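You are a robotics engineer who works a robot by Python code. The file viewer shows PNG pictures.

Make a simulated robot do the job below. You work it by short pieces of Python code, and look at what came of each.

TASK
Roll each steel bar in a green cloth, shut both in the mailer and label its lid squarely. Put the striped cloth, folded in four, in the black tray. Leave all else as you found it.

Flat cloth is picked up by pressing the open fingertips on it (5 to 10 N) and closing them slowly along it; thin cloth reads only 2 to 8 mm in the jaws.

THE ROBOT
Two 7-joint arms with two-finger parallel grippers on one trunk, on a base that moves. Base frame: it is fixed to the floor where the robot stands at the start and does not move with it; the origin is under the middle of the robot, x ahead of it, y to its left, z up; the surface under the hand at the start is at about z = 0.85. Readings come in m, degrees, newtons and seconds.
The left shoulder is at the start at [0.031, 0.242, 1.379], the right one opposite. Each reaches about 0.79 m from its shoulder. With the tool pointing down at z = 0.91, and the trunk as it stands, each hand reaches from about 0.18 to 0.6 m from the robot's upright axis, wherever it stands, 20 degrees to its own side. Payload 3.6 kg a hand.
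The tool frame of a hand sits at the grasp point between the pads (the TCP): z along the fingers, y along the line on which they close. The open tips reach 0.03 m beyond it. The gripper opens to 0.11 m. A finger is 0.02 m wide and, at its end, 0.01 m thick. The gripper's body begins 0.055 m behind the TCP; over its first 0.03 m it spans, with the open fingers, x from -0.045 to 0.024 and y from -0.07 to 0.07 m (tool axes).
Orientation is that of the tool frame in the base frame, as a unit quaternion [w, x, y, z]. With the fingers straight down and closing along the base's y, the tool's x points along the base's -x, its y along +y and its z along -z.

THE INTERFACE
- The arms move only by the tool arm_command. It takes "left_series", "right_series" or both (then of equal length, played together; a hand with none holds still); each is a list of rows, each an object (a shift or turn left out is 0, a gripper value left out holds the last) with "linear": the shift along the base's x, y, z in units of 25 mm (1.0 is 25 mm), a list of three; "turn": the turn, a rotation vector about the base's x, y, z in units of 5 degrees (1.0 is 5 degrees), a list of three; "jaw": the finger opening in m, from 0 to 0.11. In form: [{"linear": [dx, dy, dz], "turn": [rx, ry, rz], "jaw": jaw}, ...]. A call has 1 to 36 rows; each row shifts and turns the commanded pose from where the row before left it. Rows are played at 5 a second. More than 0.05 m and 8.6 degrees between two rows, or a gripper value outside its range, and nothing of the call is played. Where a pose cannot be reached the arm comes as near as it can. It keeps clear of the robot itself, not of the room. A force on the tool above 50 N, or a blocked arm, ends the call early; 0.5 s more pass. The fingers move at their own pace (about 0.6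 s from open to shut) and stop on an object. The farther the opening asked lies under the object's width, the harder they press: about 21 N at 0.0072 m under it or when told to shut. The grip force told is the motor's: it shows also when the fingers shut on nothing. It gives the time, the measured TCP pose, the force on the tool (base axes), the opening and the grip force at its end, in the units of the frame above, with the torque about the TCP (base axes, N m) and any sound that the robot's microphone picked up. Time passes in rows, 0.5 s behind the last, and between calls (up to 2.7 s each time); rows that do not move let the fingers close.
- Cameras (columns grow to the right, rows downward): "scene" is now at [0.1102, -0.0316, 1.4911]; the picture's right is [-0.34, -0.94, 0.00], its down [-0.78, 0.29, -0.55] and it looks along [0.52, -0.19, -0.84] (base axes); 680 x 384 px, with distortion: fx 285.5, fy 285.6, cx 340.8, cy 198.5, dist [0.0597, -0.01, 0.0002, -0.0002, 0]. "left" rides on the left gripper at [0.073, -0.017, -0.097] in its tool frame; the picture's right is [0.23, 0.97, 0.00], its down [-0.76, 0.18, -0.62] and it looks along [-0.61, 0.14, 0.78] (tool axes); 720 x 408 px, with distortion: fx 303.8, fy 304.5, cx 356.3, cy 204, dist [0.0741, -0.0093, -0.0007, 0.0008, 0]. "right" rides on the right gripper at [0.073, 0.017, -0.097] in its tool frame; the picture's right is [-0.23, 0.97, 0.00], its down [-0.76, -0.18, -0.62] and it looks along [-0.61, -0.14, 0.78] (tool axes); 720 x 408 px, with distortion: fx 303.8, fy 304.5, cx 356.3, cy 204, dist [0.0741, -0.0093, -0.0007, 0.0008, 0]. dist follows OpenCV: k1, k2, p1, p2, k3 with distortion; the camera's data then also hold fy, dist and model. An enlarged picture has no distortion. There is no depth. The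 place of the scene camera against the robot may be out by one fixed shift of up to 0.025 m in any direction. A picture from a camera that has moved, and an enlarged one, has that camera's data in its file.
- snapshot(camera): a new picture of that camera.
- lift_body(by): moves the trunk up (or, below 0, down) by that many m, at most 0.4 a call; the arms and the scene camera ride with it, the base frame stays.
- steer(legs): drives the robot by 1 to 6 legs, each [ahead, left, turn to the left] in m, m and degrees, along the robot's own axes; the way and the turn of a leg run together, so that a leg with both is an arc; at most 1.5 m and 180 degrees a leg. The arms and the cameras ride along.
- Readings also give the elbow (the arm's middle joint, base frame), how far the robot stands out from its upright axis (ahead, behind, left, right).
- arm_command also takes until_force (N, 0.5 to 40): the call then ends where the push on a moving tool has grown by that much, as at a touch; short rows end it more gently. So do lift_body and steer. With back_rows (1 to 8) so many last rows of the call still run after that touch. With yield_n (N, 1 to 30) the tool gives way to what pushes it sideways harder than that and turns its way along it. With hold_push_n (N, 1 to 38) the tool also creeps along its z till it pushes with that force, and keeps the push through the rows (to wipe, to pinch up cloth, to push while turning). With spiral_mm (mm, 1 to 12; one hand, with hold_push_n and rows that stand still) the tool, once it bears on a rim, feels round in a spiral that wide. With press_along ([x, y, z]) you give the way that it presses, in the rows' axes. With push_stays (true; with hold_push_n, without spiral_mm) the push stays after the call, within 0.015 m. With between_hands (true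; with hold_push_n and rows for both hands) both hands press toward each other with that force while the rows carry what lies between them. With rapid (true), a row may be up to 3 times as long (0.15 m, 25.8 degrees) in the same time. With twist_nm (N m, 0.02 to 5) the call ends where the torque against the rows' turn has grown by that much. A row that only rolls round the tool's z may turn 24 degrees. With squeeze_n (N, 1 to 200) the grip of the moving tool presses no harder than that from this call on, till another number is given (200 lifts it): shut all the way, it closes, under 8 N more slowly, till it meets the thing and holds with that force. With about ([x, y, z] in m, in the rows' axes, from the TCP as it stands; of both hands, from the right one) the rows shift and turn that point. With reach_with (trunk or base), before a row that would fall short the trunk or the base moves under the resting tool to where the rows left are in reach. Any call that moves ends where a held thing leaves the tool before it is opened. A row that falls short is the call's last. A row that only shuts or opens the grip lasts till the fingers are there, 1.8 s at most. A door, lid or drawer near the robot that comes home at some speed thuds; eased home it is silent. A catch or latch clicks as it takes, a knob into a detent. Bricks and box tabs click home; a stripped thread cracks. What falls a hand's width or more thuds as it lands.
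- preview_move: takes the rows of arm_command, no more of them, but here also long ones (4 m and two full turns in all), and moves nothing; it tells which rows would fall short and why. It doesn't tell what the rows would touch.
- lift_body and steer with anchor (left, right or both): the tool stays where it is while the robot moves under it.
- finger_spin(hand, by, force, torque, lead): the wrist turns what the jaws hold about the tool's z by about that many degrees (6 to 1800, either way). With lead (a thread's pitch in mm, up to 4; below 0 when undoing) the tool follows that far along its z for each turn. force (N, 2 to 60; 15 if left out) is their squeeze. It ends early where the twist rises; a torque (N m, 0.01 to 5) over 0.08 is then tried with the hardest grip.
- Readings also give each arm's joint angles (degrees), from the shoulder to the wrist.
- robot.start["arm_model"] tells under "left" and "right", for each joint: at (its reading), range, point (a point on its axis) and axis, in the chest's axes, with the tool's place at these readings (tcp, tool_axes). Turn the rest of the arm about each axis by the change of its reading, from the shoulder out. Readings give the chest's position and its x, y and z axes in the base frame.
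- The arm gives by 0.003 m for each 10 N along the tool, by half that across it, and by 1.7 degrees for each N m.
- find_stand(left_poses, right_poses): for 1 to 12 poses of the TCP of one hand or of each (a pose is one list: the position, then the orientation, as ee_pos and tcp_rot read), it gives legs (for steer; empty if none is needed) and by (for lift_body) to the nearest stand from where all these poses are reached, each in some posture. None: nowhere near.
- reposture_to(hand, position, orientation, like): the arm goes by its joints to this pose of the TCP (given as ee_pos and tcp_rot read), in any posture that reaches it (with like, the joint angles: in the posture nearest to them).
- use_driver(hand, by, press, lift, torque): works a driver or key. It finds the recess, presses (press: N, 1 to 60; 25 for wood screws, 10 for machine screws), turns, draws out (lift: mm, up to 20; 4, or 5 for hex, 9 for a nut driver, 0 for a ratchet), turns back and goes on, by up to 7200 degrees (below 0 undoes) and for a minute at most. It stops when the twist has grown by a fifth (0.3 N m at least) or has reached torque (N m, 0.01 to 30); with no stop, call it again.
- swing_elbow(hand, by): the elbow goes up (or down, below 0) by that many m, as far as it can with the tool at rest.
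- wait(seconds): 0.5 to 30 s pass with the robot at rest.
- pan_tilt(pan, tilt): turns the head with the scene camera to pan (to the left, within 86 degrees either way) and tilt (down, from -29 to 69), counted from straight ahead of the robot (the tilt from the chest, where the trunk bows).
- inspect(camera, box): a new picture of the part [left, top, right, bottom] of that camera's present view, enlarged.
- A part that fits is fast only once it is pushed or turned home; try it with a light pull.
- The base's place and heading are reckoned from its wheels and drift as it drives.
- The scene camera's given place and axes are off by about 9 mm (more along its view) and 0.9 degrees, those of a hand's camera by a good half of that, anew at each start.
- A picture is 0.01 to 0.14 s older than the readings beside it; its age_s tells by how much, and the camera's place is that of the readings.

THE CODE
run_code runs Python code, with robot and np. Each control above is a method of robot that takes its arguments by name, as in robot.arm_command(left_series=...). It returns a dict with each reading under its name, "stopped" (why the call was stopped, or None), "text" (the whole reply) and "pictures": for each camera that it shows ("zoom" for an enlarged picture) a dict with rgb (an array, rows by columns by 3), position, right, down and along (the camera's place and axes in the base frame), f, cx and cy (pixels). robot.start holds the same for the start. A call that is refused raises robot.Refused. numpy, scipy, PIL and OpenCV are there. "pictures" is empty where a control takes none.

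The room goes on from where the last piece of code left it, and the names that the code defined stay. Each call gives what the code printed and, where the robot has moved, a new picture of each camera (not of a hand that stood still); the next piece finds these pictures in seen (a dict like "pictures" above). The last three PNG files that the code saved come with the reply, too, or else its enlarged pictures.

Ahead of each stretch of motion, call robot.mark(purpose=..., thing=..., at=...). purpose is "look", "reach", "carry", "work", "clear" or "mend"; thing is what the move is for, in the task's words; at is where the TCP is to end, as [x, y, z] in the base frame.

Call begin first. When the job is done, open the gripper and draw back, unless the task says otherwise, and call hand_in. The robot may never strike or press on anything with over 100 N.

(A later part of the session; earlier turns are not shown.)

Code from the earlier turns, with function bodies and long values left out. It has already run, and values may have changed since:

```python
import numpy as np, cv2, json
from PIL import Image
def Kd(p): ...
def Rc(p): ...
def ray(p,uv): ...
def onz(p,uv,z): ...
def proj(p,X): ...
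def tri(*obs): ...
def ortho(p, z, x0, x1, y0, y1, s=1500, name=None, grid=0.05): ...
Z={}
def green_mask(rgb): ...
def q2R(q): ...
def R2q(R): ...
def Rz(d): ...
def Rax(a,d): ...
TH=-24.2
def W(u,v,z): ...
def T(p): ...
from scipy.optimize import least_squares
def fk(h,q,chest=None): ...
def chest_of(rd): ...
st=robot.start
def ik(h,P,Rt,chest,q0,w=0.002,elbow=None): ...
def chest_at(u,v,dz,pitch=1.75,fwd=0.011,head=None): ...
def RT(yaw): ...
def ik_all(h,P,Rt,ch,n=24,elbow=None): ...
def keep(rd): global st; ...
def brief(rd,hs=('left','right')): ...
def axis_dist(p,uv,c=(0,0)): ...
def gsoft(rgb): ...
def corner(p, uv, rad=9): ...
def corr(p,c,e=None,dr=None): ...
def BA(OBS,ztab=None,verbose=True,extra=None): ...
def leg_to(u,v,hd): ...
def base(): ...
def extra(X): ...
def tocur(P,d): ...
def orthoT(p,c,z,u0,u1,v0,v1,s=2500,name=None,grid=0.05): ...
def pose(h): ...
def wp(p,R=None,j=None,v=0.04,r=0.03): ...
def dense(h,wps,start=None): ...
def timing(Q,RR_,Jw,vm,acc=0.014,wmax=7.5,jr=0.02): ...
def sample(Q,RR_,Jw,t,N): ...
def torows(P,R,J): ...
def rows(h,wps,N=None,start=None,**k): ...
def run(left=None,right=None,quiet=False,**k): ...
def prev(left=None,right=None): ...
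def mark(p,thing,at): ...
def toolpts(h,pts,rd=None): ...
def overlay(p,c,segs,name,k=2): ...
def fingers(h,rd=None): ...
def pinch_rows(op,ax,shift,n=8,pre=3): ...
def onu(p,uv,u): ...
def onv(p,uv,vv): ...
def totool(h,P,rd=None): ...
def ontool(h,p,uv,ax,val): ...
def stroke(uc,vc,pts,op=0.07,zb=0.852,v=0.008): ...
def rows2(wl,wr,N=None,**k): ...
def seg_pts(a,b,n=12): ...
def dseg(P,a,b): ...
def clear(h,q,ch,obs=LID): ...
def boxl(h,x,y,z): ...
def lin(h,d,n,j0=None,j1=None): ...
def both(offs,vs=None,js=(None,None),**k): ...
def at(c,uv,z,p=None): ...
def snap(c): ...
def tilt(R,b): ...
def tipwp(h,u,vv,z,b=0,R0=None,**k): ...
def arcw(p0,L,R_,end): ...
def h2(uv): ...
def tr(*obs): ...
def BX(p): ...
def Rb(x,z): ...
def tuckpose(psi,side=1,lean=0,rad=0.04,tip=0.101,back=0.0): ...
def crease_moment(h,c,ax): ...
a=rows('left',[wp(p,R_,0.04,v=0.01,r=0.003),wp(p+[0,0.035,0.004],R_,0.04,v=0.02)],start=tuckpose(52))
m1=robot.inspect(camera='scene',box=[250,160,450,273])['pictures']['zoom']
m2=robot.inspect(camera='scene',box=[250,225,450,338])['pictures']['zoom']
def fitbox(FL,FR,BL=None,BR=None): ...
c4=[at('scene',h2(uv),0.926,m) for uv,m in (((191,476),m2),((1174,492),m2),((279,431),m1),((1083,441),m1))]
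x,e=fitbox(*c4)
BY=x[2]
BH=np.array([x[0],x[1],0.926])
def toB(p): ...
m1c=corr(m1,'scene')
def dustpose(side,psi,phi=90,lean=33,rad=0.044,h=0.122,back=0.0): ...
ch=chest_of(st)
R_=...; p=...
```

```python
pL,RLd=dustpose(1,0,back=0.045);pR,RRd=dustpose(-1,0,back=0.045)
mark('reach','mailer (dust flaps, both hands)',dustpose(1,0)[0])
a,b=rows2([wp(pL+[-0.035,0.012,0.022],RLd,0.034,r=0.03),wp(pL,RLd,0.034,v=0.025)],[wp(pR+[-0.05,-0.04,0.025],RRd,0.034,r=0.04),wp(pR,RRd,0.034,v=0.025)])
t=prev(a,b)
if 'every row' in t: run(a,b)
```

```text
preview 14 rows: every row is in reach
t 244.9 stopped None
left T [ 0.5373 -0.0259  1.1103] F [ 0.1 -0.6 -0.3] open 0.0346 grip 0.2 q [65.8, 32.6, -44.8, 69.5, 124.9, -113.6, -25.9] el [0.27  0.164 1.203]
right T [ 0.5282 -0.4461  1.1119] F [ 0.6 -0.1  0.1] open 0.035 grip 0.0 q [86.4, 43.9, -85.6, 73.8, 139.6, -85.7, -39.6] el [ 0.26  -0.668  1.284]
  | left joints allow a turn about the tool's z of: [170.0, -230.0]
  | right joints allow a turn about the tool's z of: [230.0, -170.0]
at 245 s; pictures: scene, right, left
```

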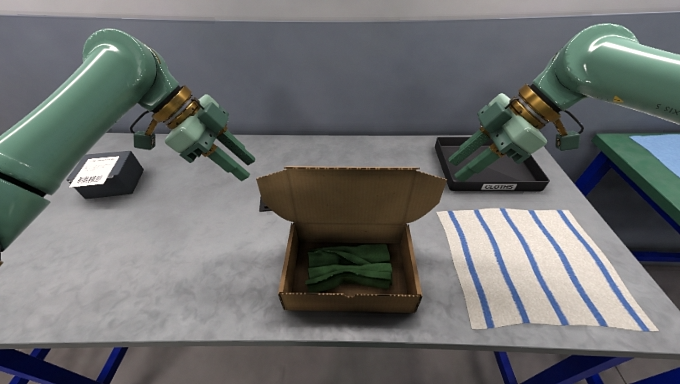

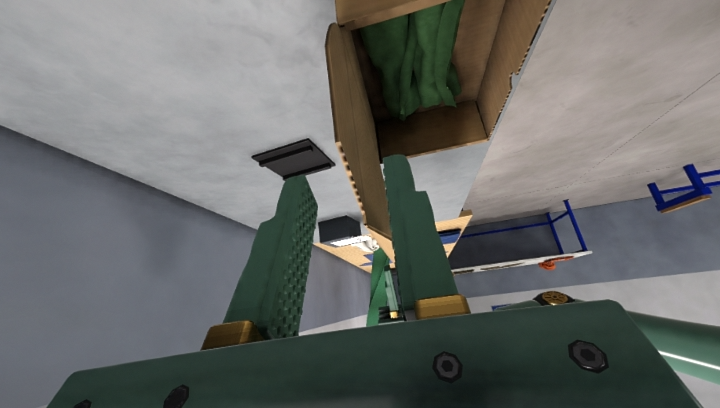

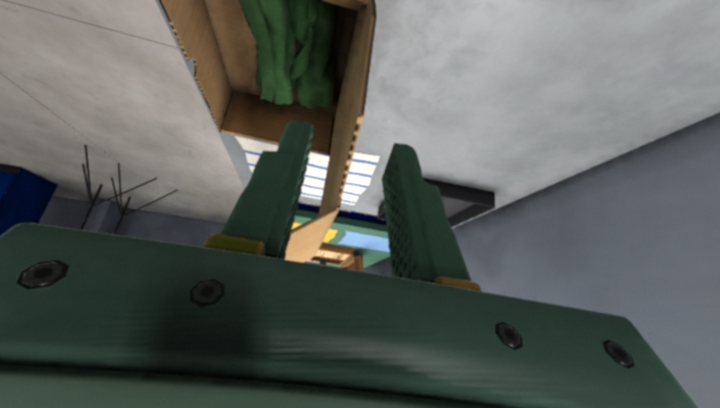

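```python
for c,uv,uvs in (('left',(361,116),(41,129)),('right',(337,143),(1338,137))):
    Xp,res=tri((corr(seen[c],c),uv),(m1c,h2(uvs)));print(c,toB(T(Xp)),res,toB(onv(corr(seen[c],c),uv,BX((0,0.1855*(1 if c=='left' else -1),0))[1])))
a0,b0=rows2([wp(*dustpose(1,0),0.02,v=0.016)],[wp(*dustpose(-1,0),0.02,v=0.016)])
a0+=[dict(jaw=0.0)];b0+=[dict(jaw=0.0)]
def rows_from(h,start,poses,j=0.0,**k):
    r_=rows(h,[wp(p,R_,j,r=0,v=k.get('v',0.025)) for p,R_ in poses],start=start,N=k.get('N'),wmax=k.get('wmax',7.5))
    for x in r_: x['jaw']=j
    return r_
seq=[(ps,90) for ps in (10,20,30,40,50,60,70,80,93)]
a1=rows_from('left',dustpose(1,0),[dustpose(1,*s_) for s_ in seq],N=14);b1_=rows_from('right',dustpose(-1,0),[dustpose(-1,*s_) for s_ in seq],N=14)
seq2=[(93,ph) for ph in (80,70,60,50,42,35)]
a2=rows_from('left',dustpose(1,93),[dustpose(1,*s_) for s_ in seq2],N=11);b2_=rows_from('right',dustpose(-1,93),[dustpose(-1,*s_) for s_ in seq2],N=11)
prev(a0+a1+a2,b0+b1_+b2_)
```

```text
left [0.0022 0.1867 0.1337] [0.0009 0.0009] [0.0017 0.1855 0.1321]
right [ 0.0007 -0.1845  0.1373] [0. 0.] [ 0.0005 -0.1855  0.1379]
preview 30 rows: every row is in reach
at 245 s; pictures: scene
```

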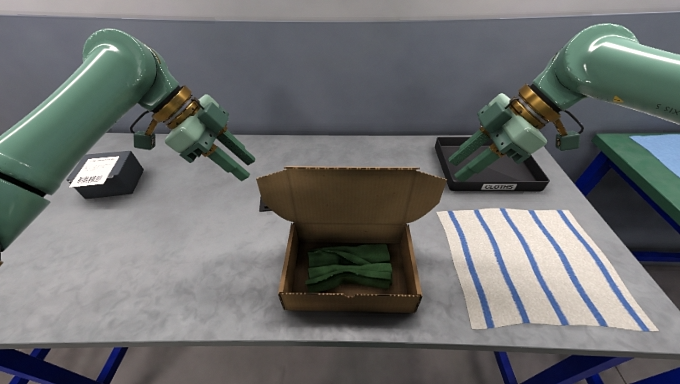

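```python
run(a0,b0,squeeze_n=15)
assert all(0.0005<st[h+'_opening']<0.006 for h in ('left','right')) and not st['stopped']
mark('work','mailer (fold the dust flaps in, bring the lid down)',dustpose(1,93,35)[0])
run(a1,b1_);print(T(st['left_ft_torque']),T(st['right_ft_torque']))
zz=robot.inspect(camera='scene',box=[230,150,470,330])['pictures']['zoom']
```

```text
t 247.3 stopped None
left T [ 0.5386 -0.0543  1.0727] F [-0.  -0.4  0. ] open 0.0022 grip 12.8 q [62.7, 28.6, -45.2, 68.0, 118.3, -108.7, -28.8] el [0.273 0.142 1.183]
right T [ 0.5308 -0.4207  1.0727] F [ 0.8 -0.6  1.4] open 0.0022 grip 13.7 q [83.4, 40.3, -87.7, 72.2, 136.2, -79.4, -41.7] el [ 0.269 -0.651  1.266]
  | left joints allow a turn about the tool's z of: [150.0, -230.0]
  | right joints allow a turn about the tool's z of: [230.0, -140.0]
t 250.5 stopped None
left T [ 0.4775 -0.1168  1.0729] F [-0.3  2.5 -0.3] open 0.0022 grip 12.4 q [54.1, 25.7, -57.7, 111.0, 70.6, -122.2, 104.6] el [0.255 0.122 1.138]
right T [ 0.4718 -0.3556  1.0726] F [ 0.2 -1.7  1.2] open 0.0022 grip 13.1 q [92.8, 33.2, -104.3, 113.3, 76.5, -91.3, 120.6] el [ 0.297 -0.62   1.303]
  | left joints allow a turn about the tool's z of: [290.0, -110.0]
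  | right joints allow a turn about the tool's z of: [50.0, -300.0]
[ 0.0916 -0.0575  0.05  ] [-0.0775  0.0748  0.02  ]
at 251 s; pictures: scene, right, left, 302_zoom.png
```

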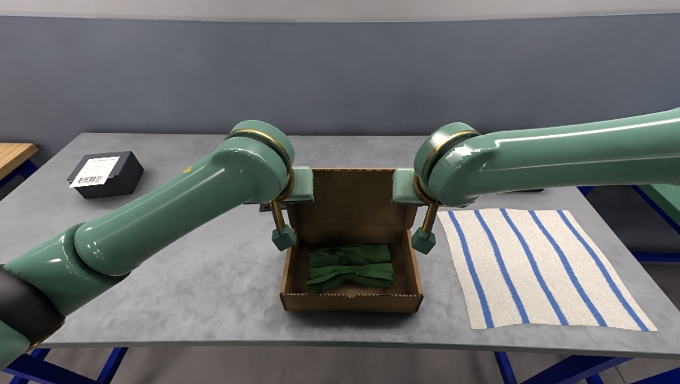

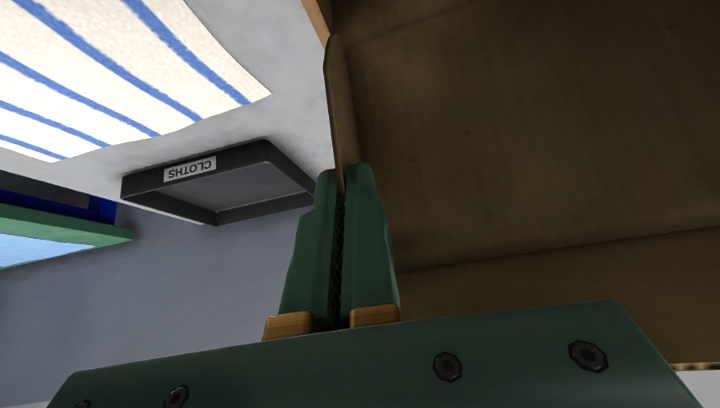

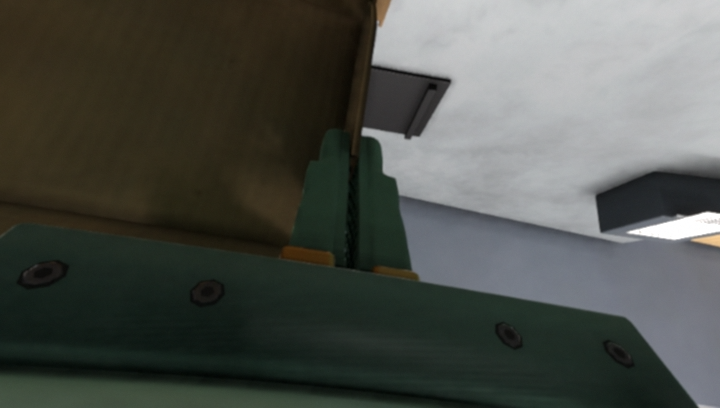

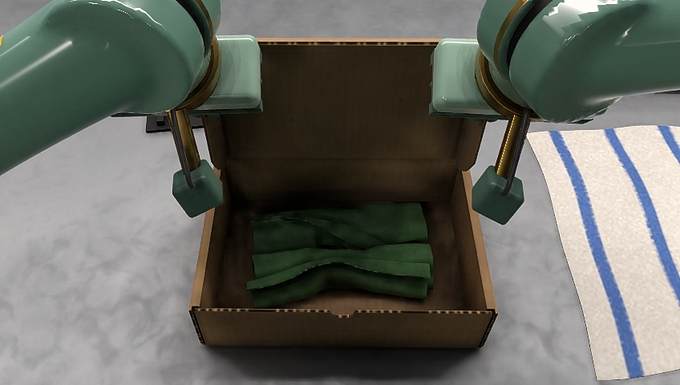

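```python
import inspect as _i
for c in ('scene','left','right'):
    p=snap(c);Image.fromarray(cv2.resize(p['rgb'],None,fx=2,fy=2,interpolation=cv2.INTER_CUBIC)).save(f'/tmp/now_{c}.png')
print(robot.wait.__doc__)
print(st['text'])
```

```text
None
t: 250.5
left_ee_pos: [0.3877, -0.3023, 1.0729]
left_tcp_rot: [0.278, 0.186, 0.941, -0.055]
left_contact_force: [0.8, 2.4, -0.3]
left_ft_torque: [0.06, -0.09, 0.05]
left_opening: 0.0022
left_gripper_force: 12.4
left_joint angles: [54.1, 25.7, -57.7, 111.0, 70.6, -122.2, 104.6]
left_elbow: [0.2825, 0.007, 1.1384]
right_ee_pos: [0.2846, -0.5178, 1.0726]
right_tcp_rot: [0.277, 0.237, 0.928, -0.071]
right_contact_force: [-0.5, -1.6, 1.2]
right_ft_torque: [-0.04, 0.1, 0.02]
right_opening: 0.0022
right_gripper_force: 13.1
right_joint angles: [92.8, 33.2, -104.3, 113.3, 76.5, -91.3, 120.6]
right_elbow: [0.017, -0.6872, 1.3032]
left joints allow a turn about the tool's z of: [290.0, -110.0]
right joints allow a turn about the tool's z of: [50.0, -300.0]
trunk travel left (down, up): [-0.425, 0.338]
robot x, y, heading: [-0.1137, -0.2009, -24.1]
stands out: [0.526, 0.292, 0.426, 0.455]
chest position: [-0.0958, -0.2089, 1.3125]
chest axes: [[0.9112, -0.4078, -0.0589], [0.4085, 0.9128, -0.0002], [0.0539, -0.0239, 0.9983]]
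head pan, tilt: [0.1, 46.1]
at 251 s; pictures: now_scene.png, now_left.png, now_right.png
```

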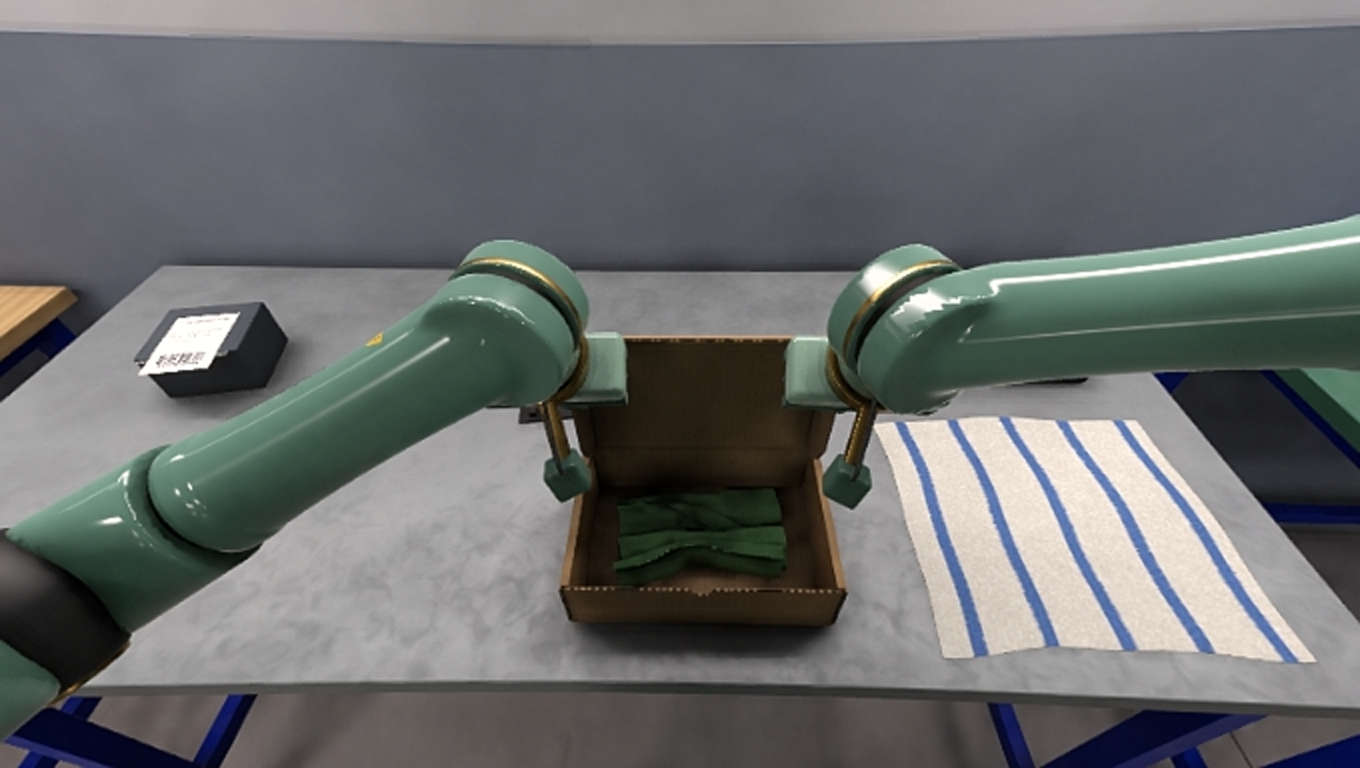

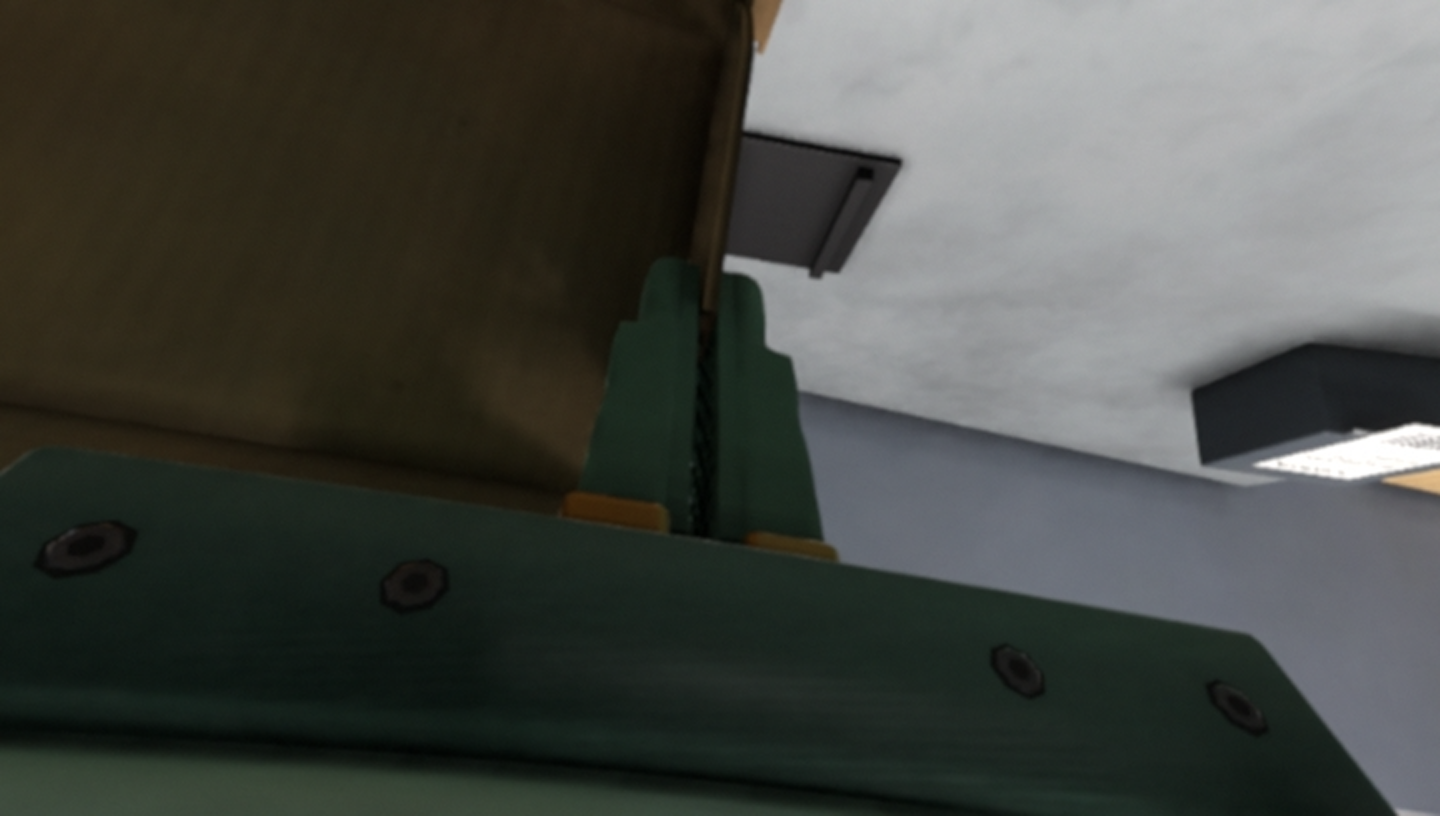

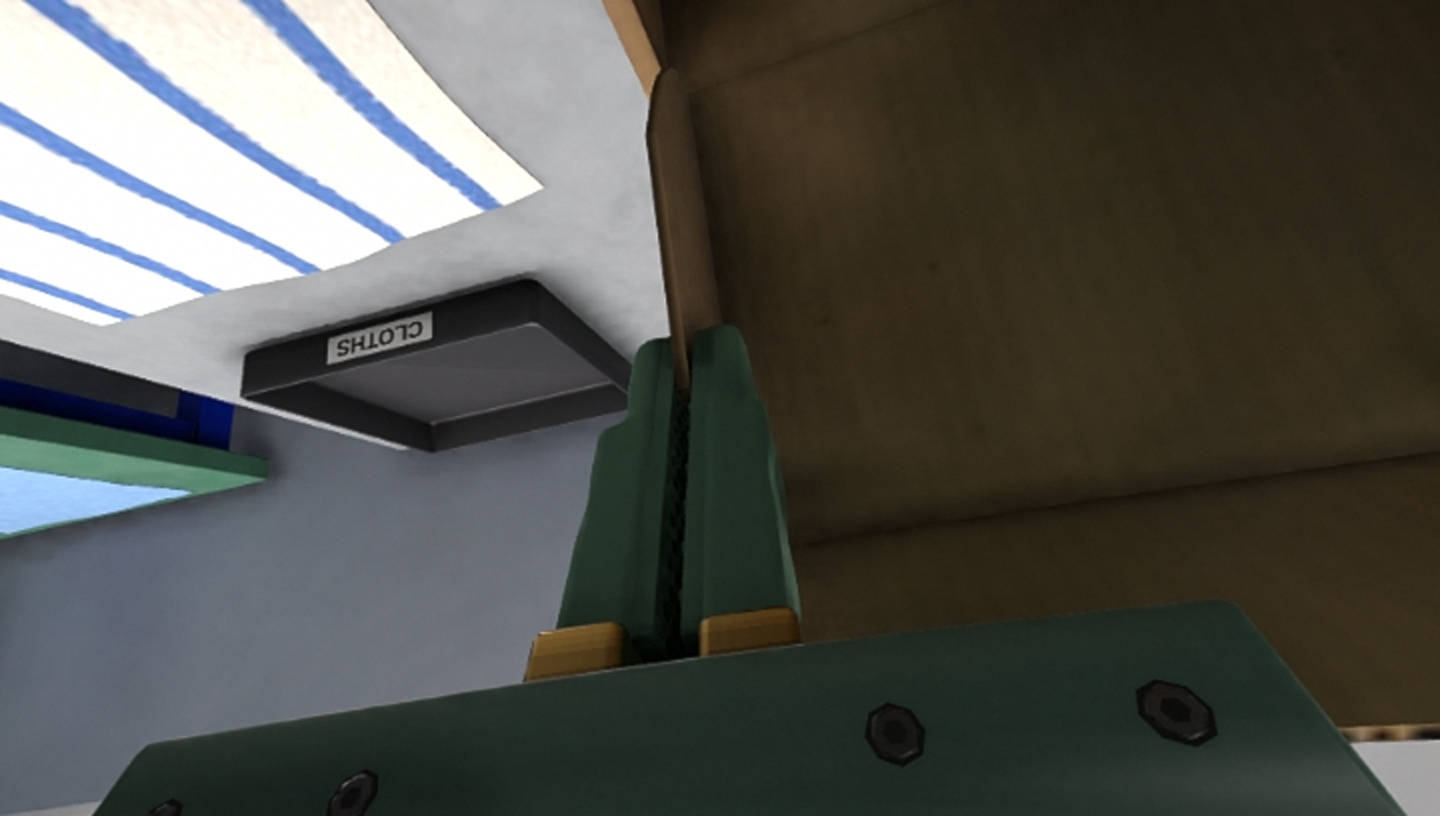

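```python
mark('work','mailer lid with dust flaps',dustpose(1,93,35)[0])
rd=run(a2[:6],b2_[:6])
for c in ('scene','left','right'):
    p=snap(c);Image.fromarray(cv2.resize(p['rgb'],None,fx=2,fy=2,interpolation=cv2.INTER_CUBIC)).save(f'/tmp/now_{c}.png')
```

```text
t 252.1 stopped None
left T [ 0.4113 -0.1168  1.0272] F [0.6 1.8 3.6] open 0.0023 grip 12.7 q [39.2, 34.1, -76.0, 125.7, 14.7, -106.1, 114.4] el [0.187 0.161 1.091]
right T [ 0.4075 -0.3543  1.0252] F [-1.9 -2.1  2.5] open 0.0022 grip 13.6 q [73.9, 32.6, -114.0, 126.7, 35.8, -118.8, 153.4] el [ 0.276 -0.616  1.206]
  | left joints allow a turn about the tool's z of: [350.0, -120.0]
  | right joints allow a turn about the tool's z of: [120.0, -360.0]
at 252 s; pictures: scene, right, left, now_scene.png, now_left.png, now_right.png
```

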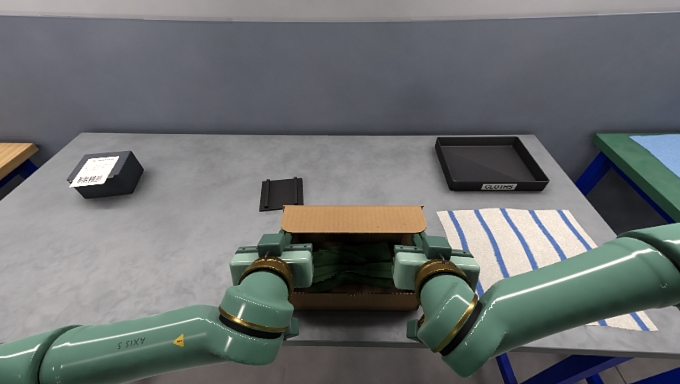

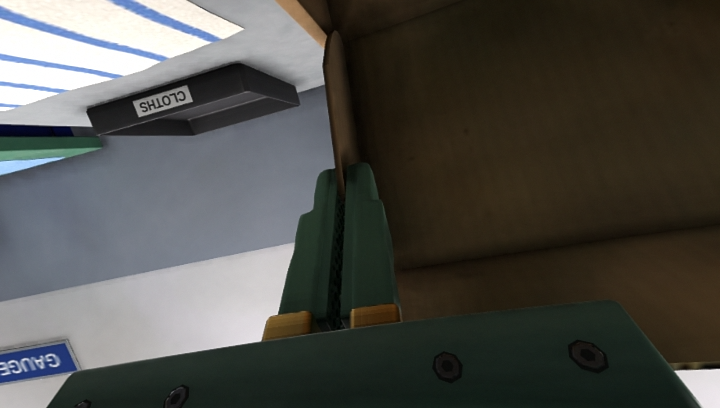

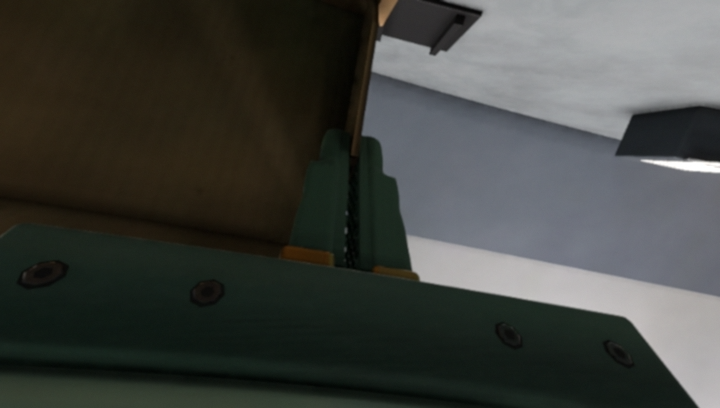

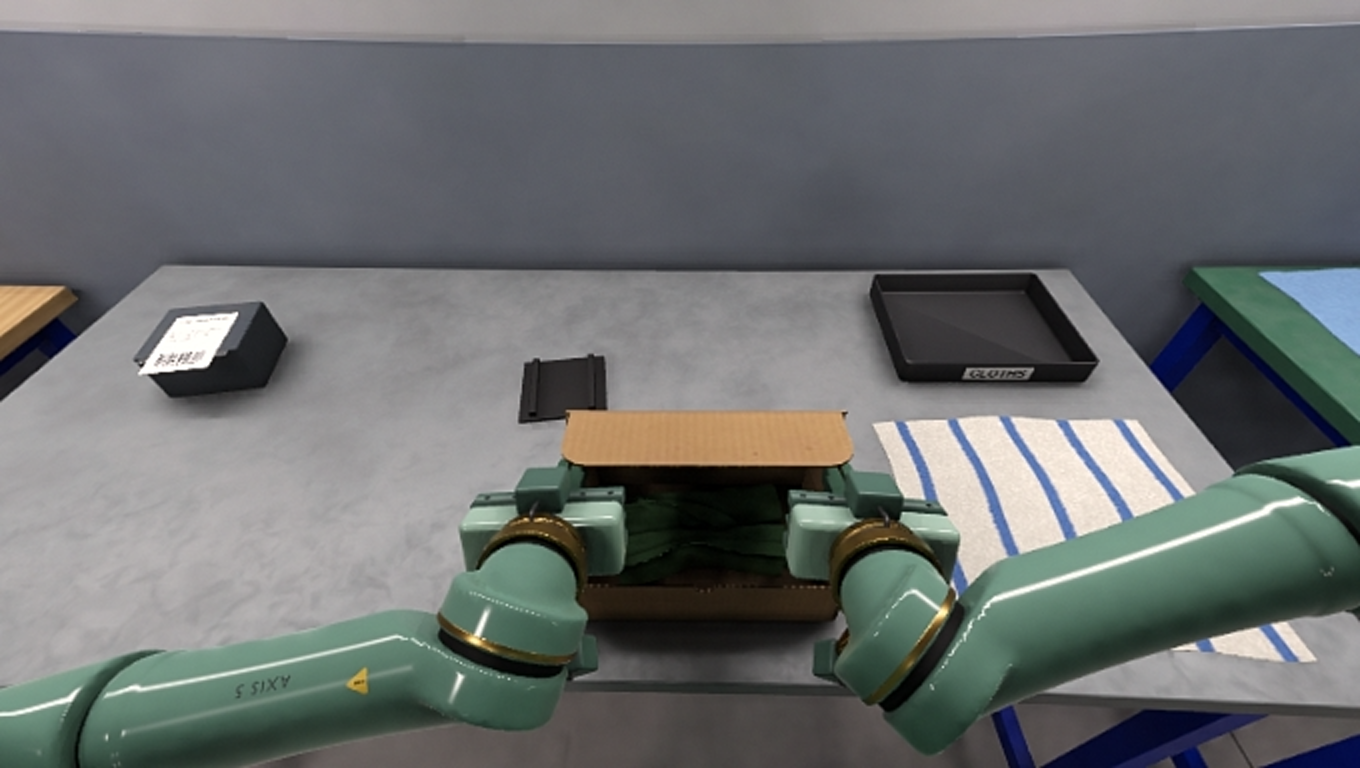

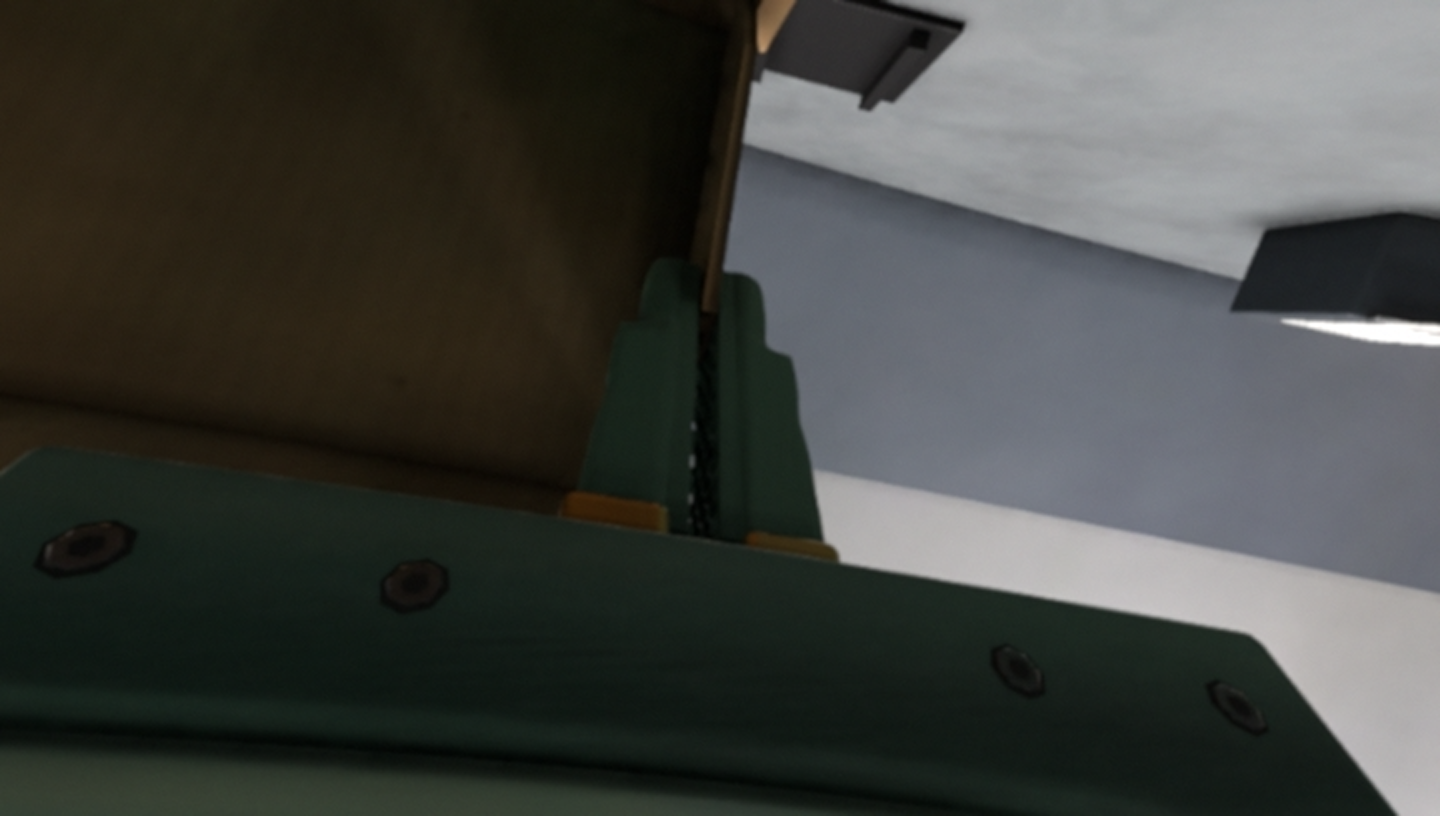

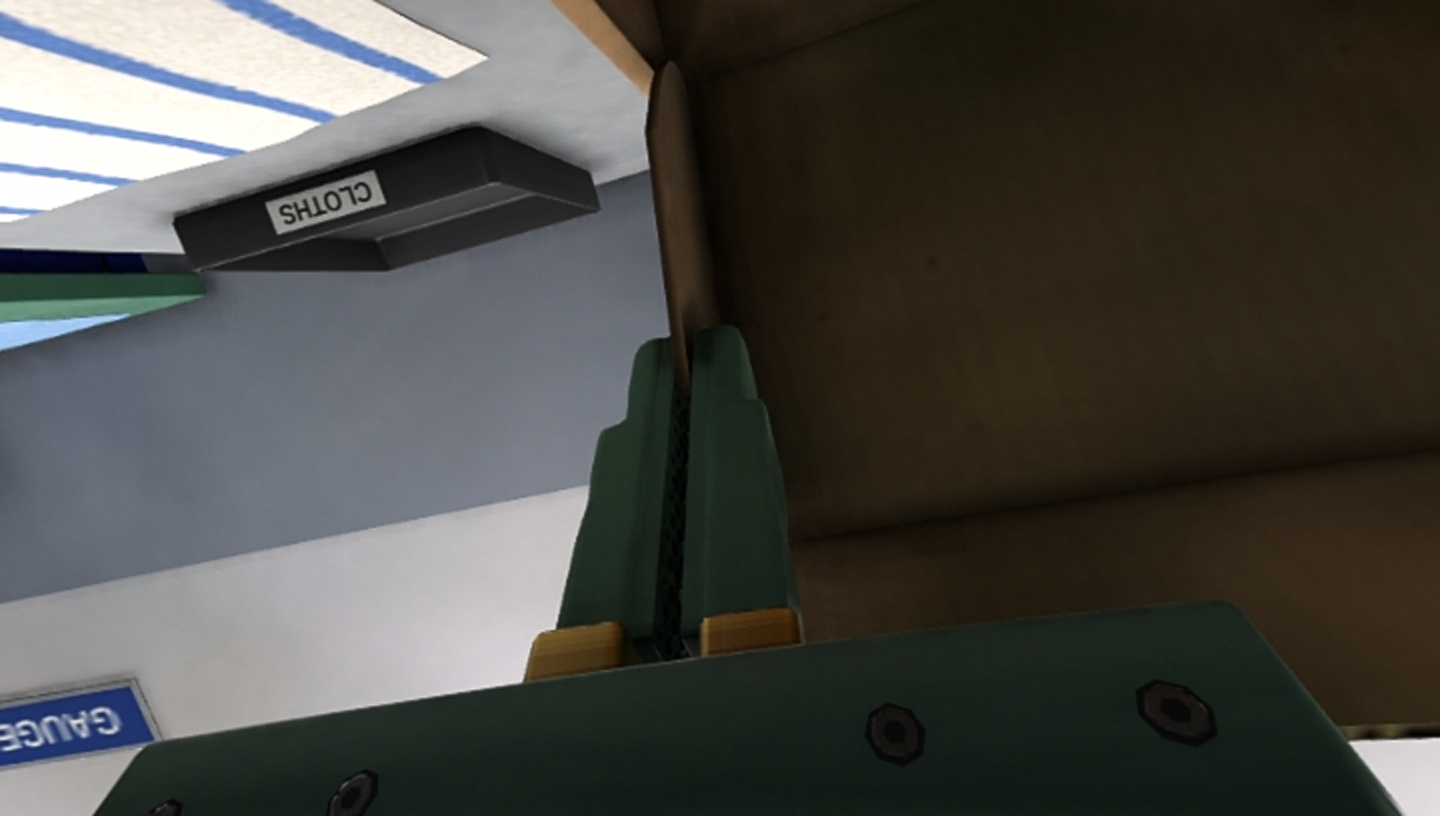

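```python
robot.inspect(camera='right',box=[260,0,420,90]);robot.inspect(camera='left',box=[300,0,460,90]);robot.inspect(camera='scene',box=[230,190,490,340])
print(st['left_ft_torque'],st['right_ft_torque'])
```

```text
[0.04, -0.15, 0.08] [-0.04, -0.07, -0.01]
at 252 s; pictures: 312_zoom.png, 313_zoom.png, 314_zoom.png
```

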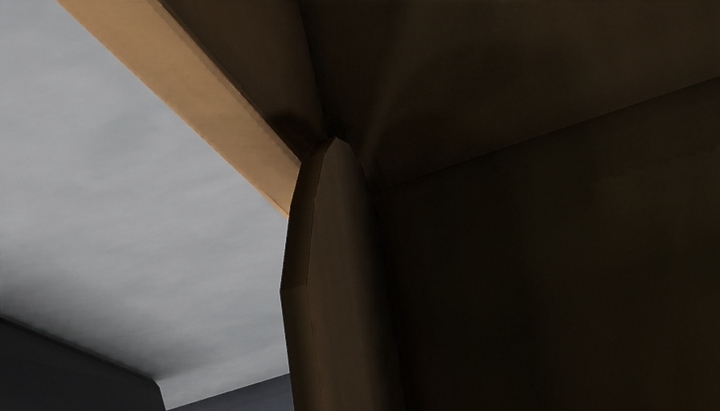

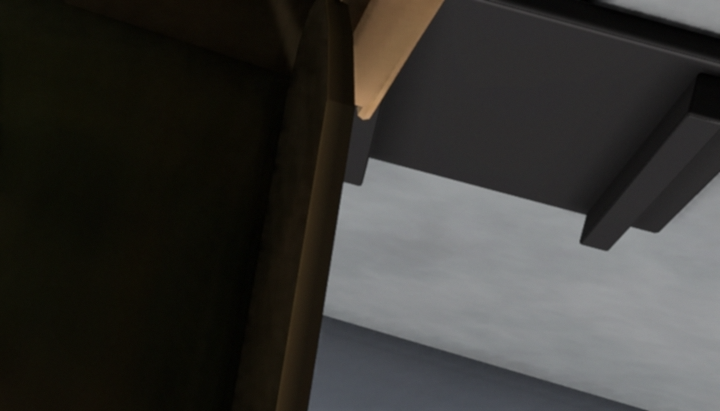

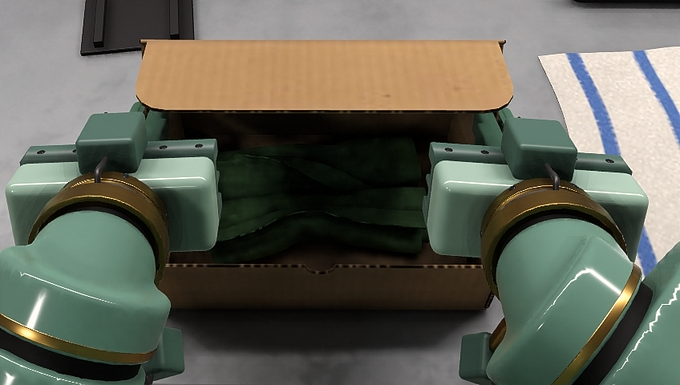

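```python
rd=run(a2[6:],b2_[6:])
for c in ('scene','left','right'):
    p=snap(c);Image.fromarray(cv2.resize(p['rgb'],None,fx=2,fy=2,interpolation=cv2.INTER_CUBIC)).save(f'/tmp/now_{c}.png')
print(dustpose(1,93,35)[0],dustpose(-1,93,35)[0])
```

```text
t 253.5 stopped None
left T [ 0.3817 -0.1174  0.9636] F [1.2 2.9 5.5] open 0.0023 grip 13.3 q [31.8, 31.8, -91.6, 106.8, -29.7, -101.7, 137.8] el [0.148 0.153 1.062]
right T [ 0.3772 -0.356   0.9609] F [-0.9 -1.3  0.5] open 0.0022 grip 13.3 q [47.9, 29.5, -112.3, 107.3, -6.5, -124.4, 159.0] el [ 0.21  -0.603  1.1  ]
  | left joints allow a turn about the tool's z of: [360.0, -60.0]
  | right joints allow a turn about the tool's z of: [60.0, -360.0]
[ 0.3821 -0.1141  0.961 ] [ 0.3776 -0.3542  0.961 ]
at 253 s; pictures: scene, right, left, now_scene.png, now_left.png, now_right.png
```

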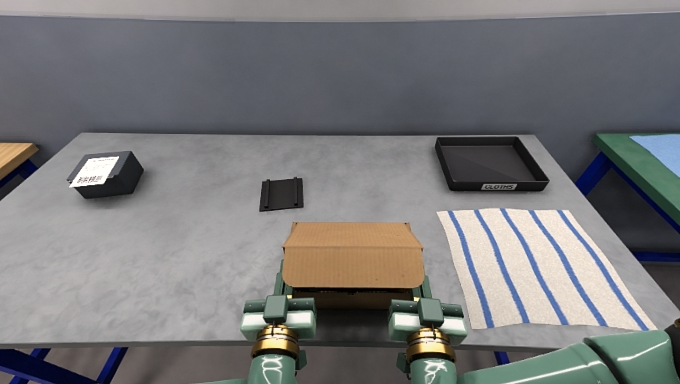

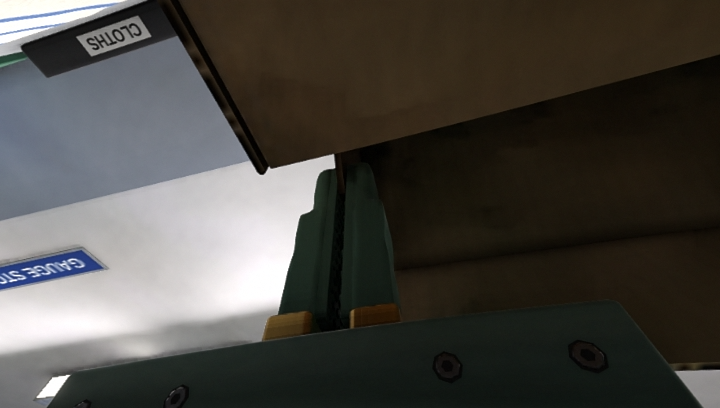

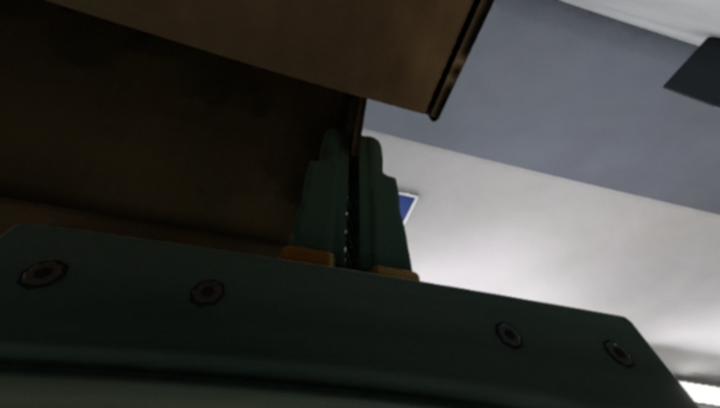

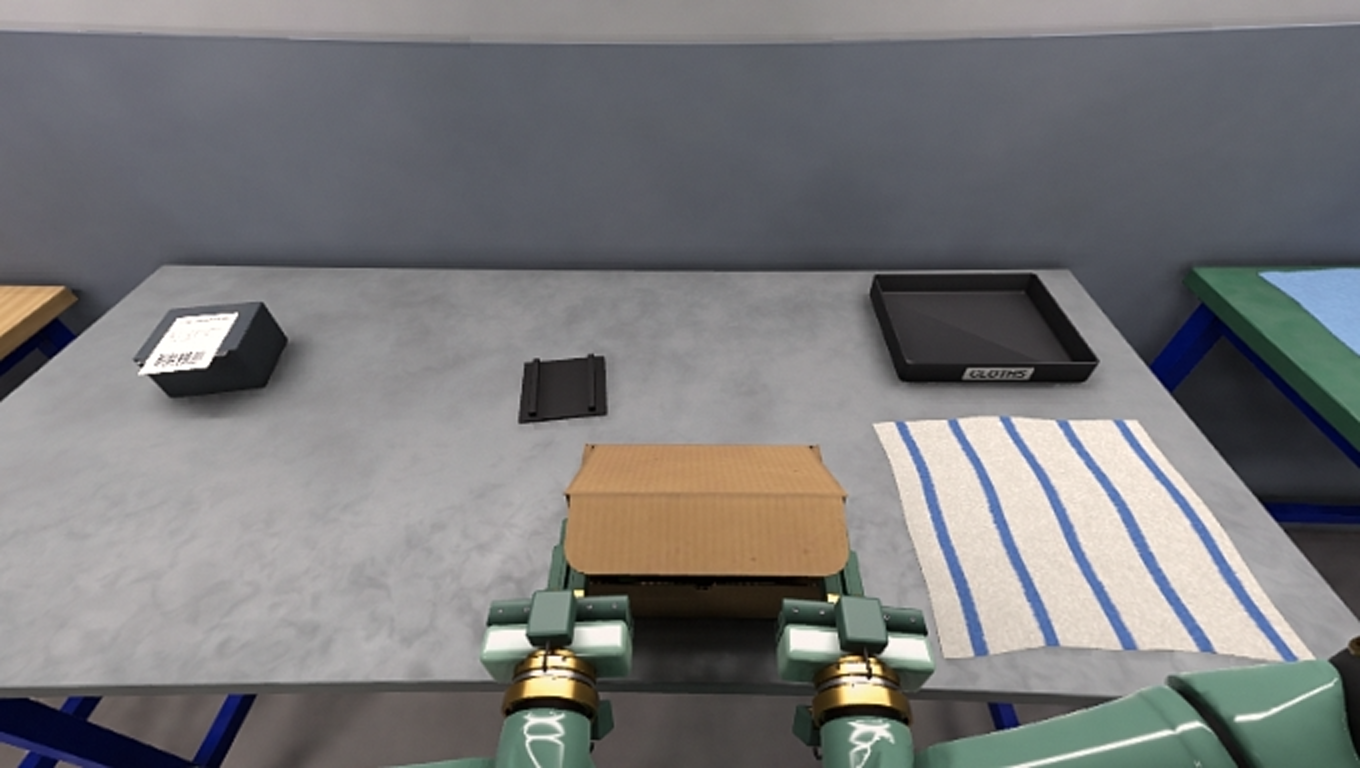

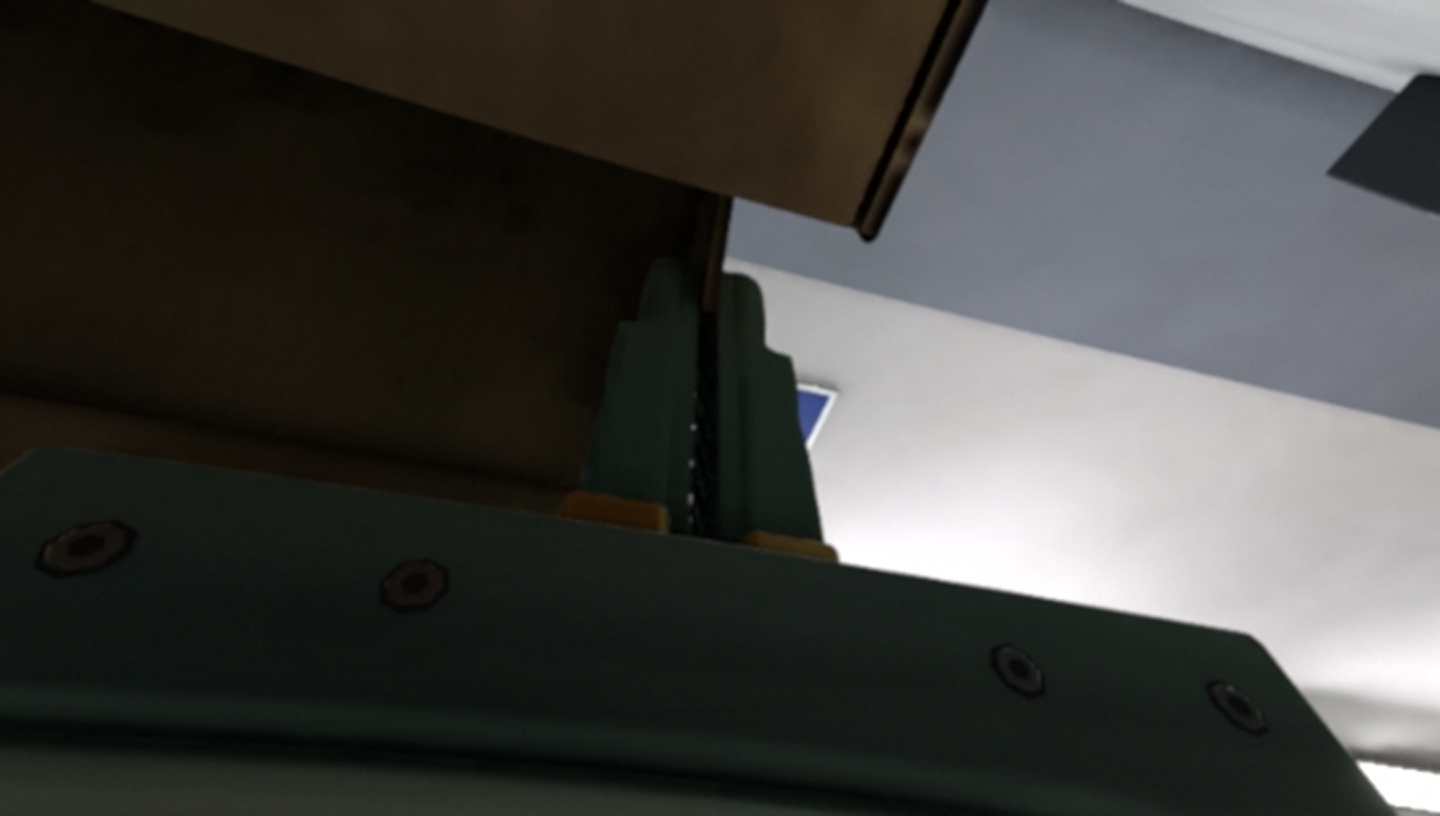

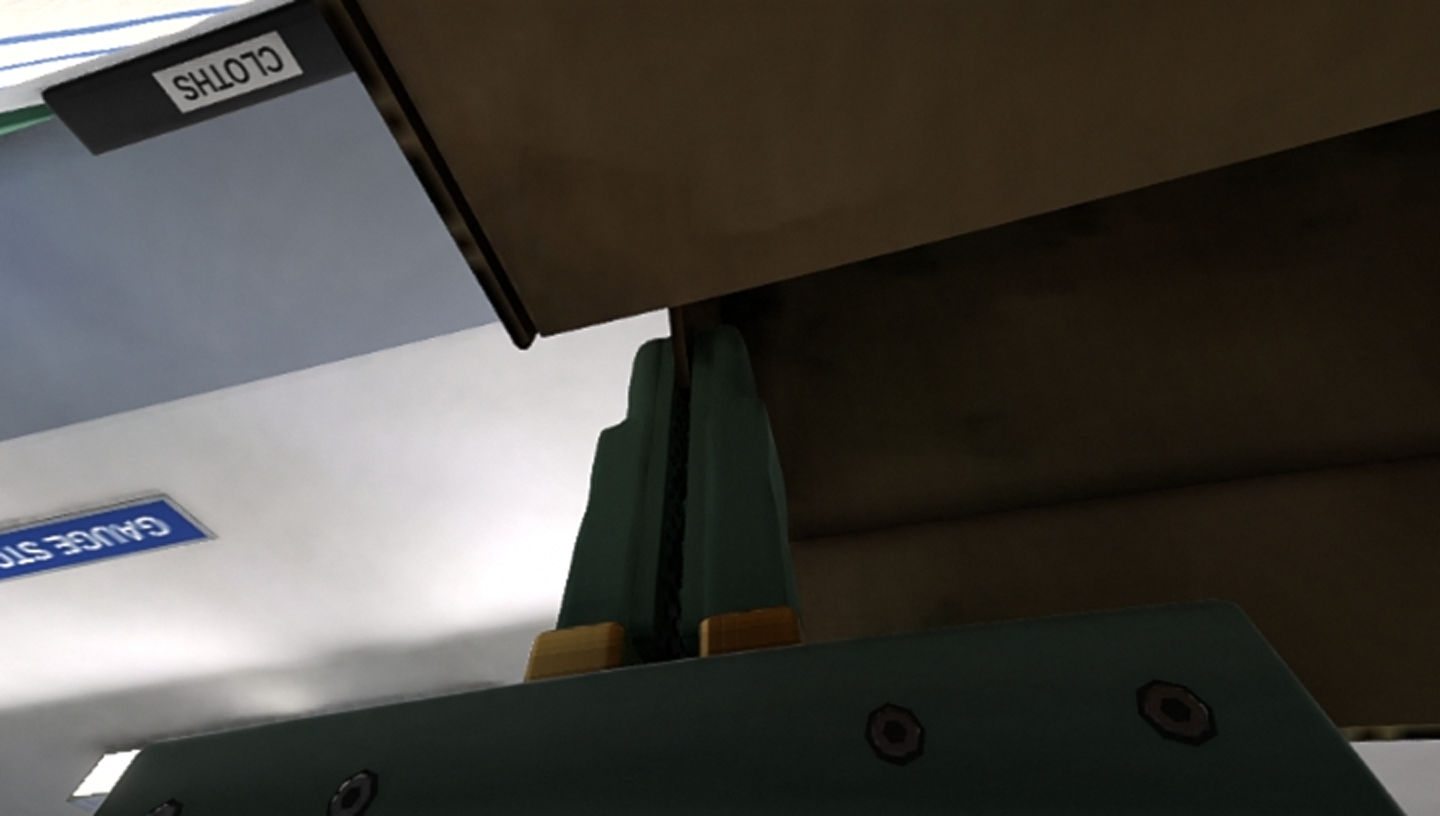

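```python
def lidM(rd=None):
    rd=rd or st;M=0;Ft=0
    for h in ('left','right'):
        p=T(rd[h+'_ee_pos'])-BH;F=T(rd[h+'_contact_force']);tq=T(rd[h+'_ft_torque'])
        m=np.cross(p,F)+tq;print(h,'F',F.round(2),'tq',tq.round(3),'M',m.round(3));M=M+m;Ft=Ft+F
    print('sum F',Ft.round(2),'M',M.round(3))
lidM()
robot.inspect(camera='scene',box=[230,190,490,340])
```

```text
left F [1.2  2.95 5.5 ] tq [ 0.039 -0.136  0.12 ] M [ 0.587  0.752 -0.475]
right F [-0.95 -1.3   0.5 ] tq [ 0.014 -0.202  0.03 ] M [ 0.    -0.156  0.123]
sum F [0.25 1.65 6.  ] M [ 0.587  0.596 -0.352]
at 253 s; pictures: 320_zoom.png
```

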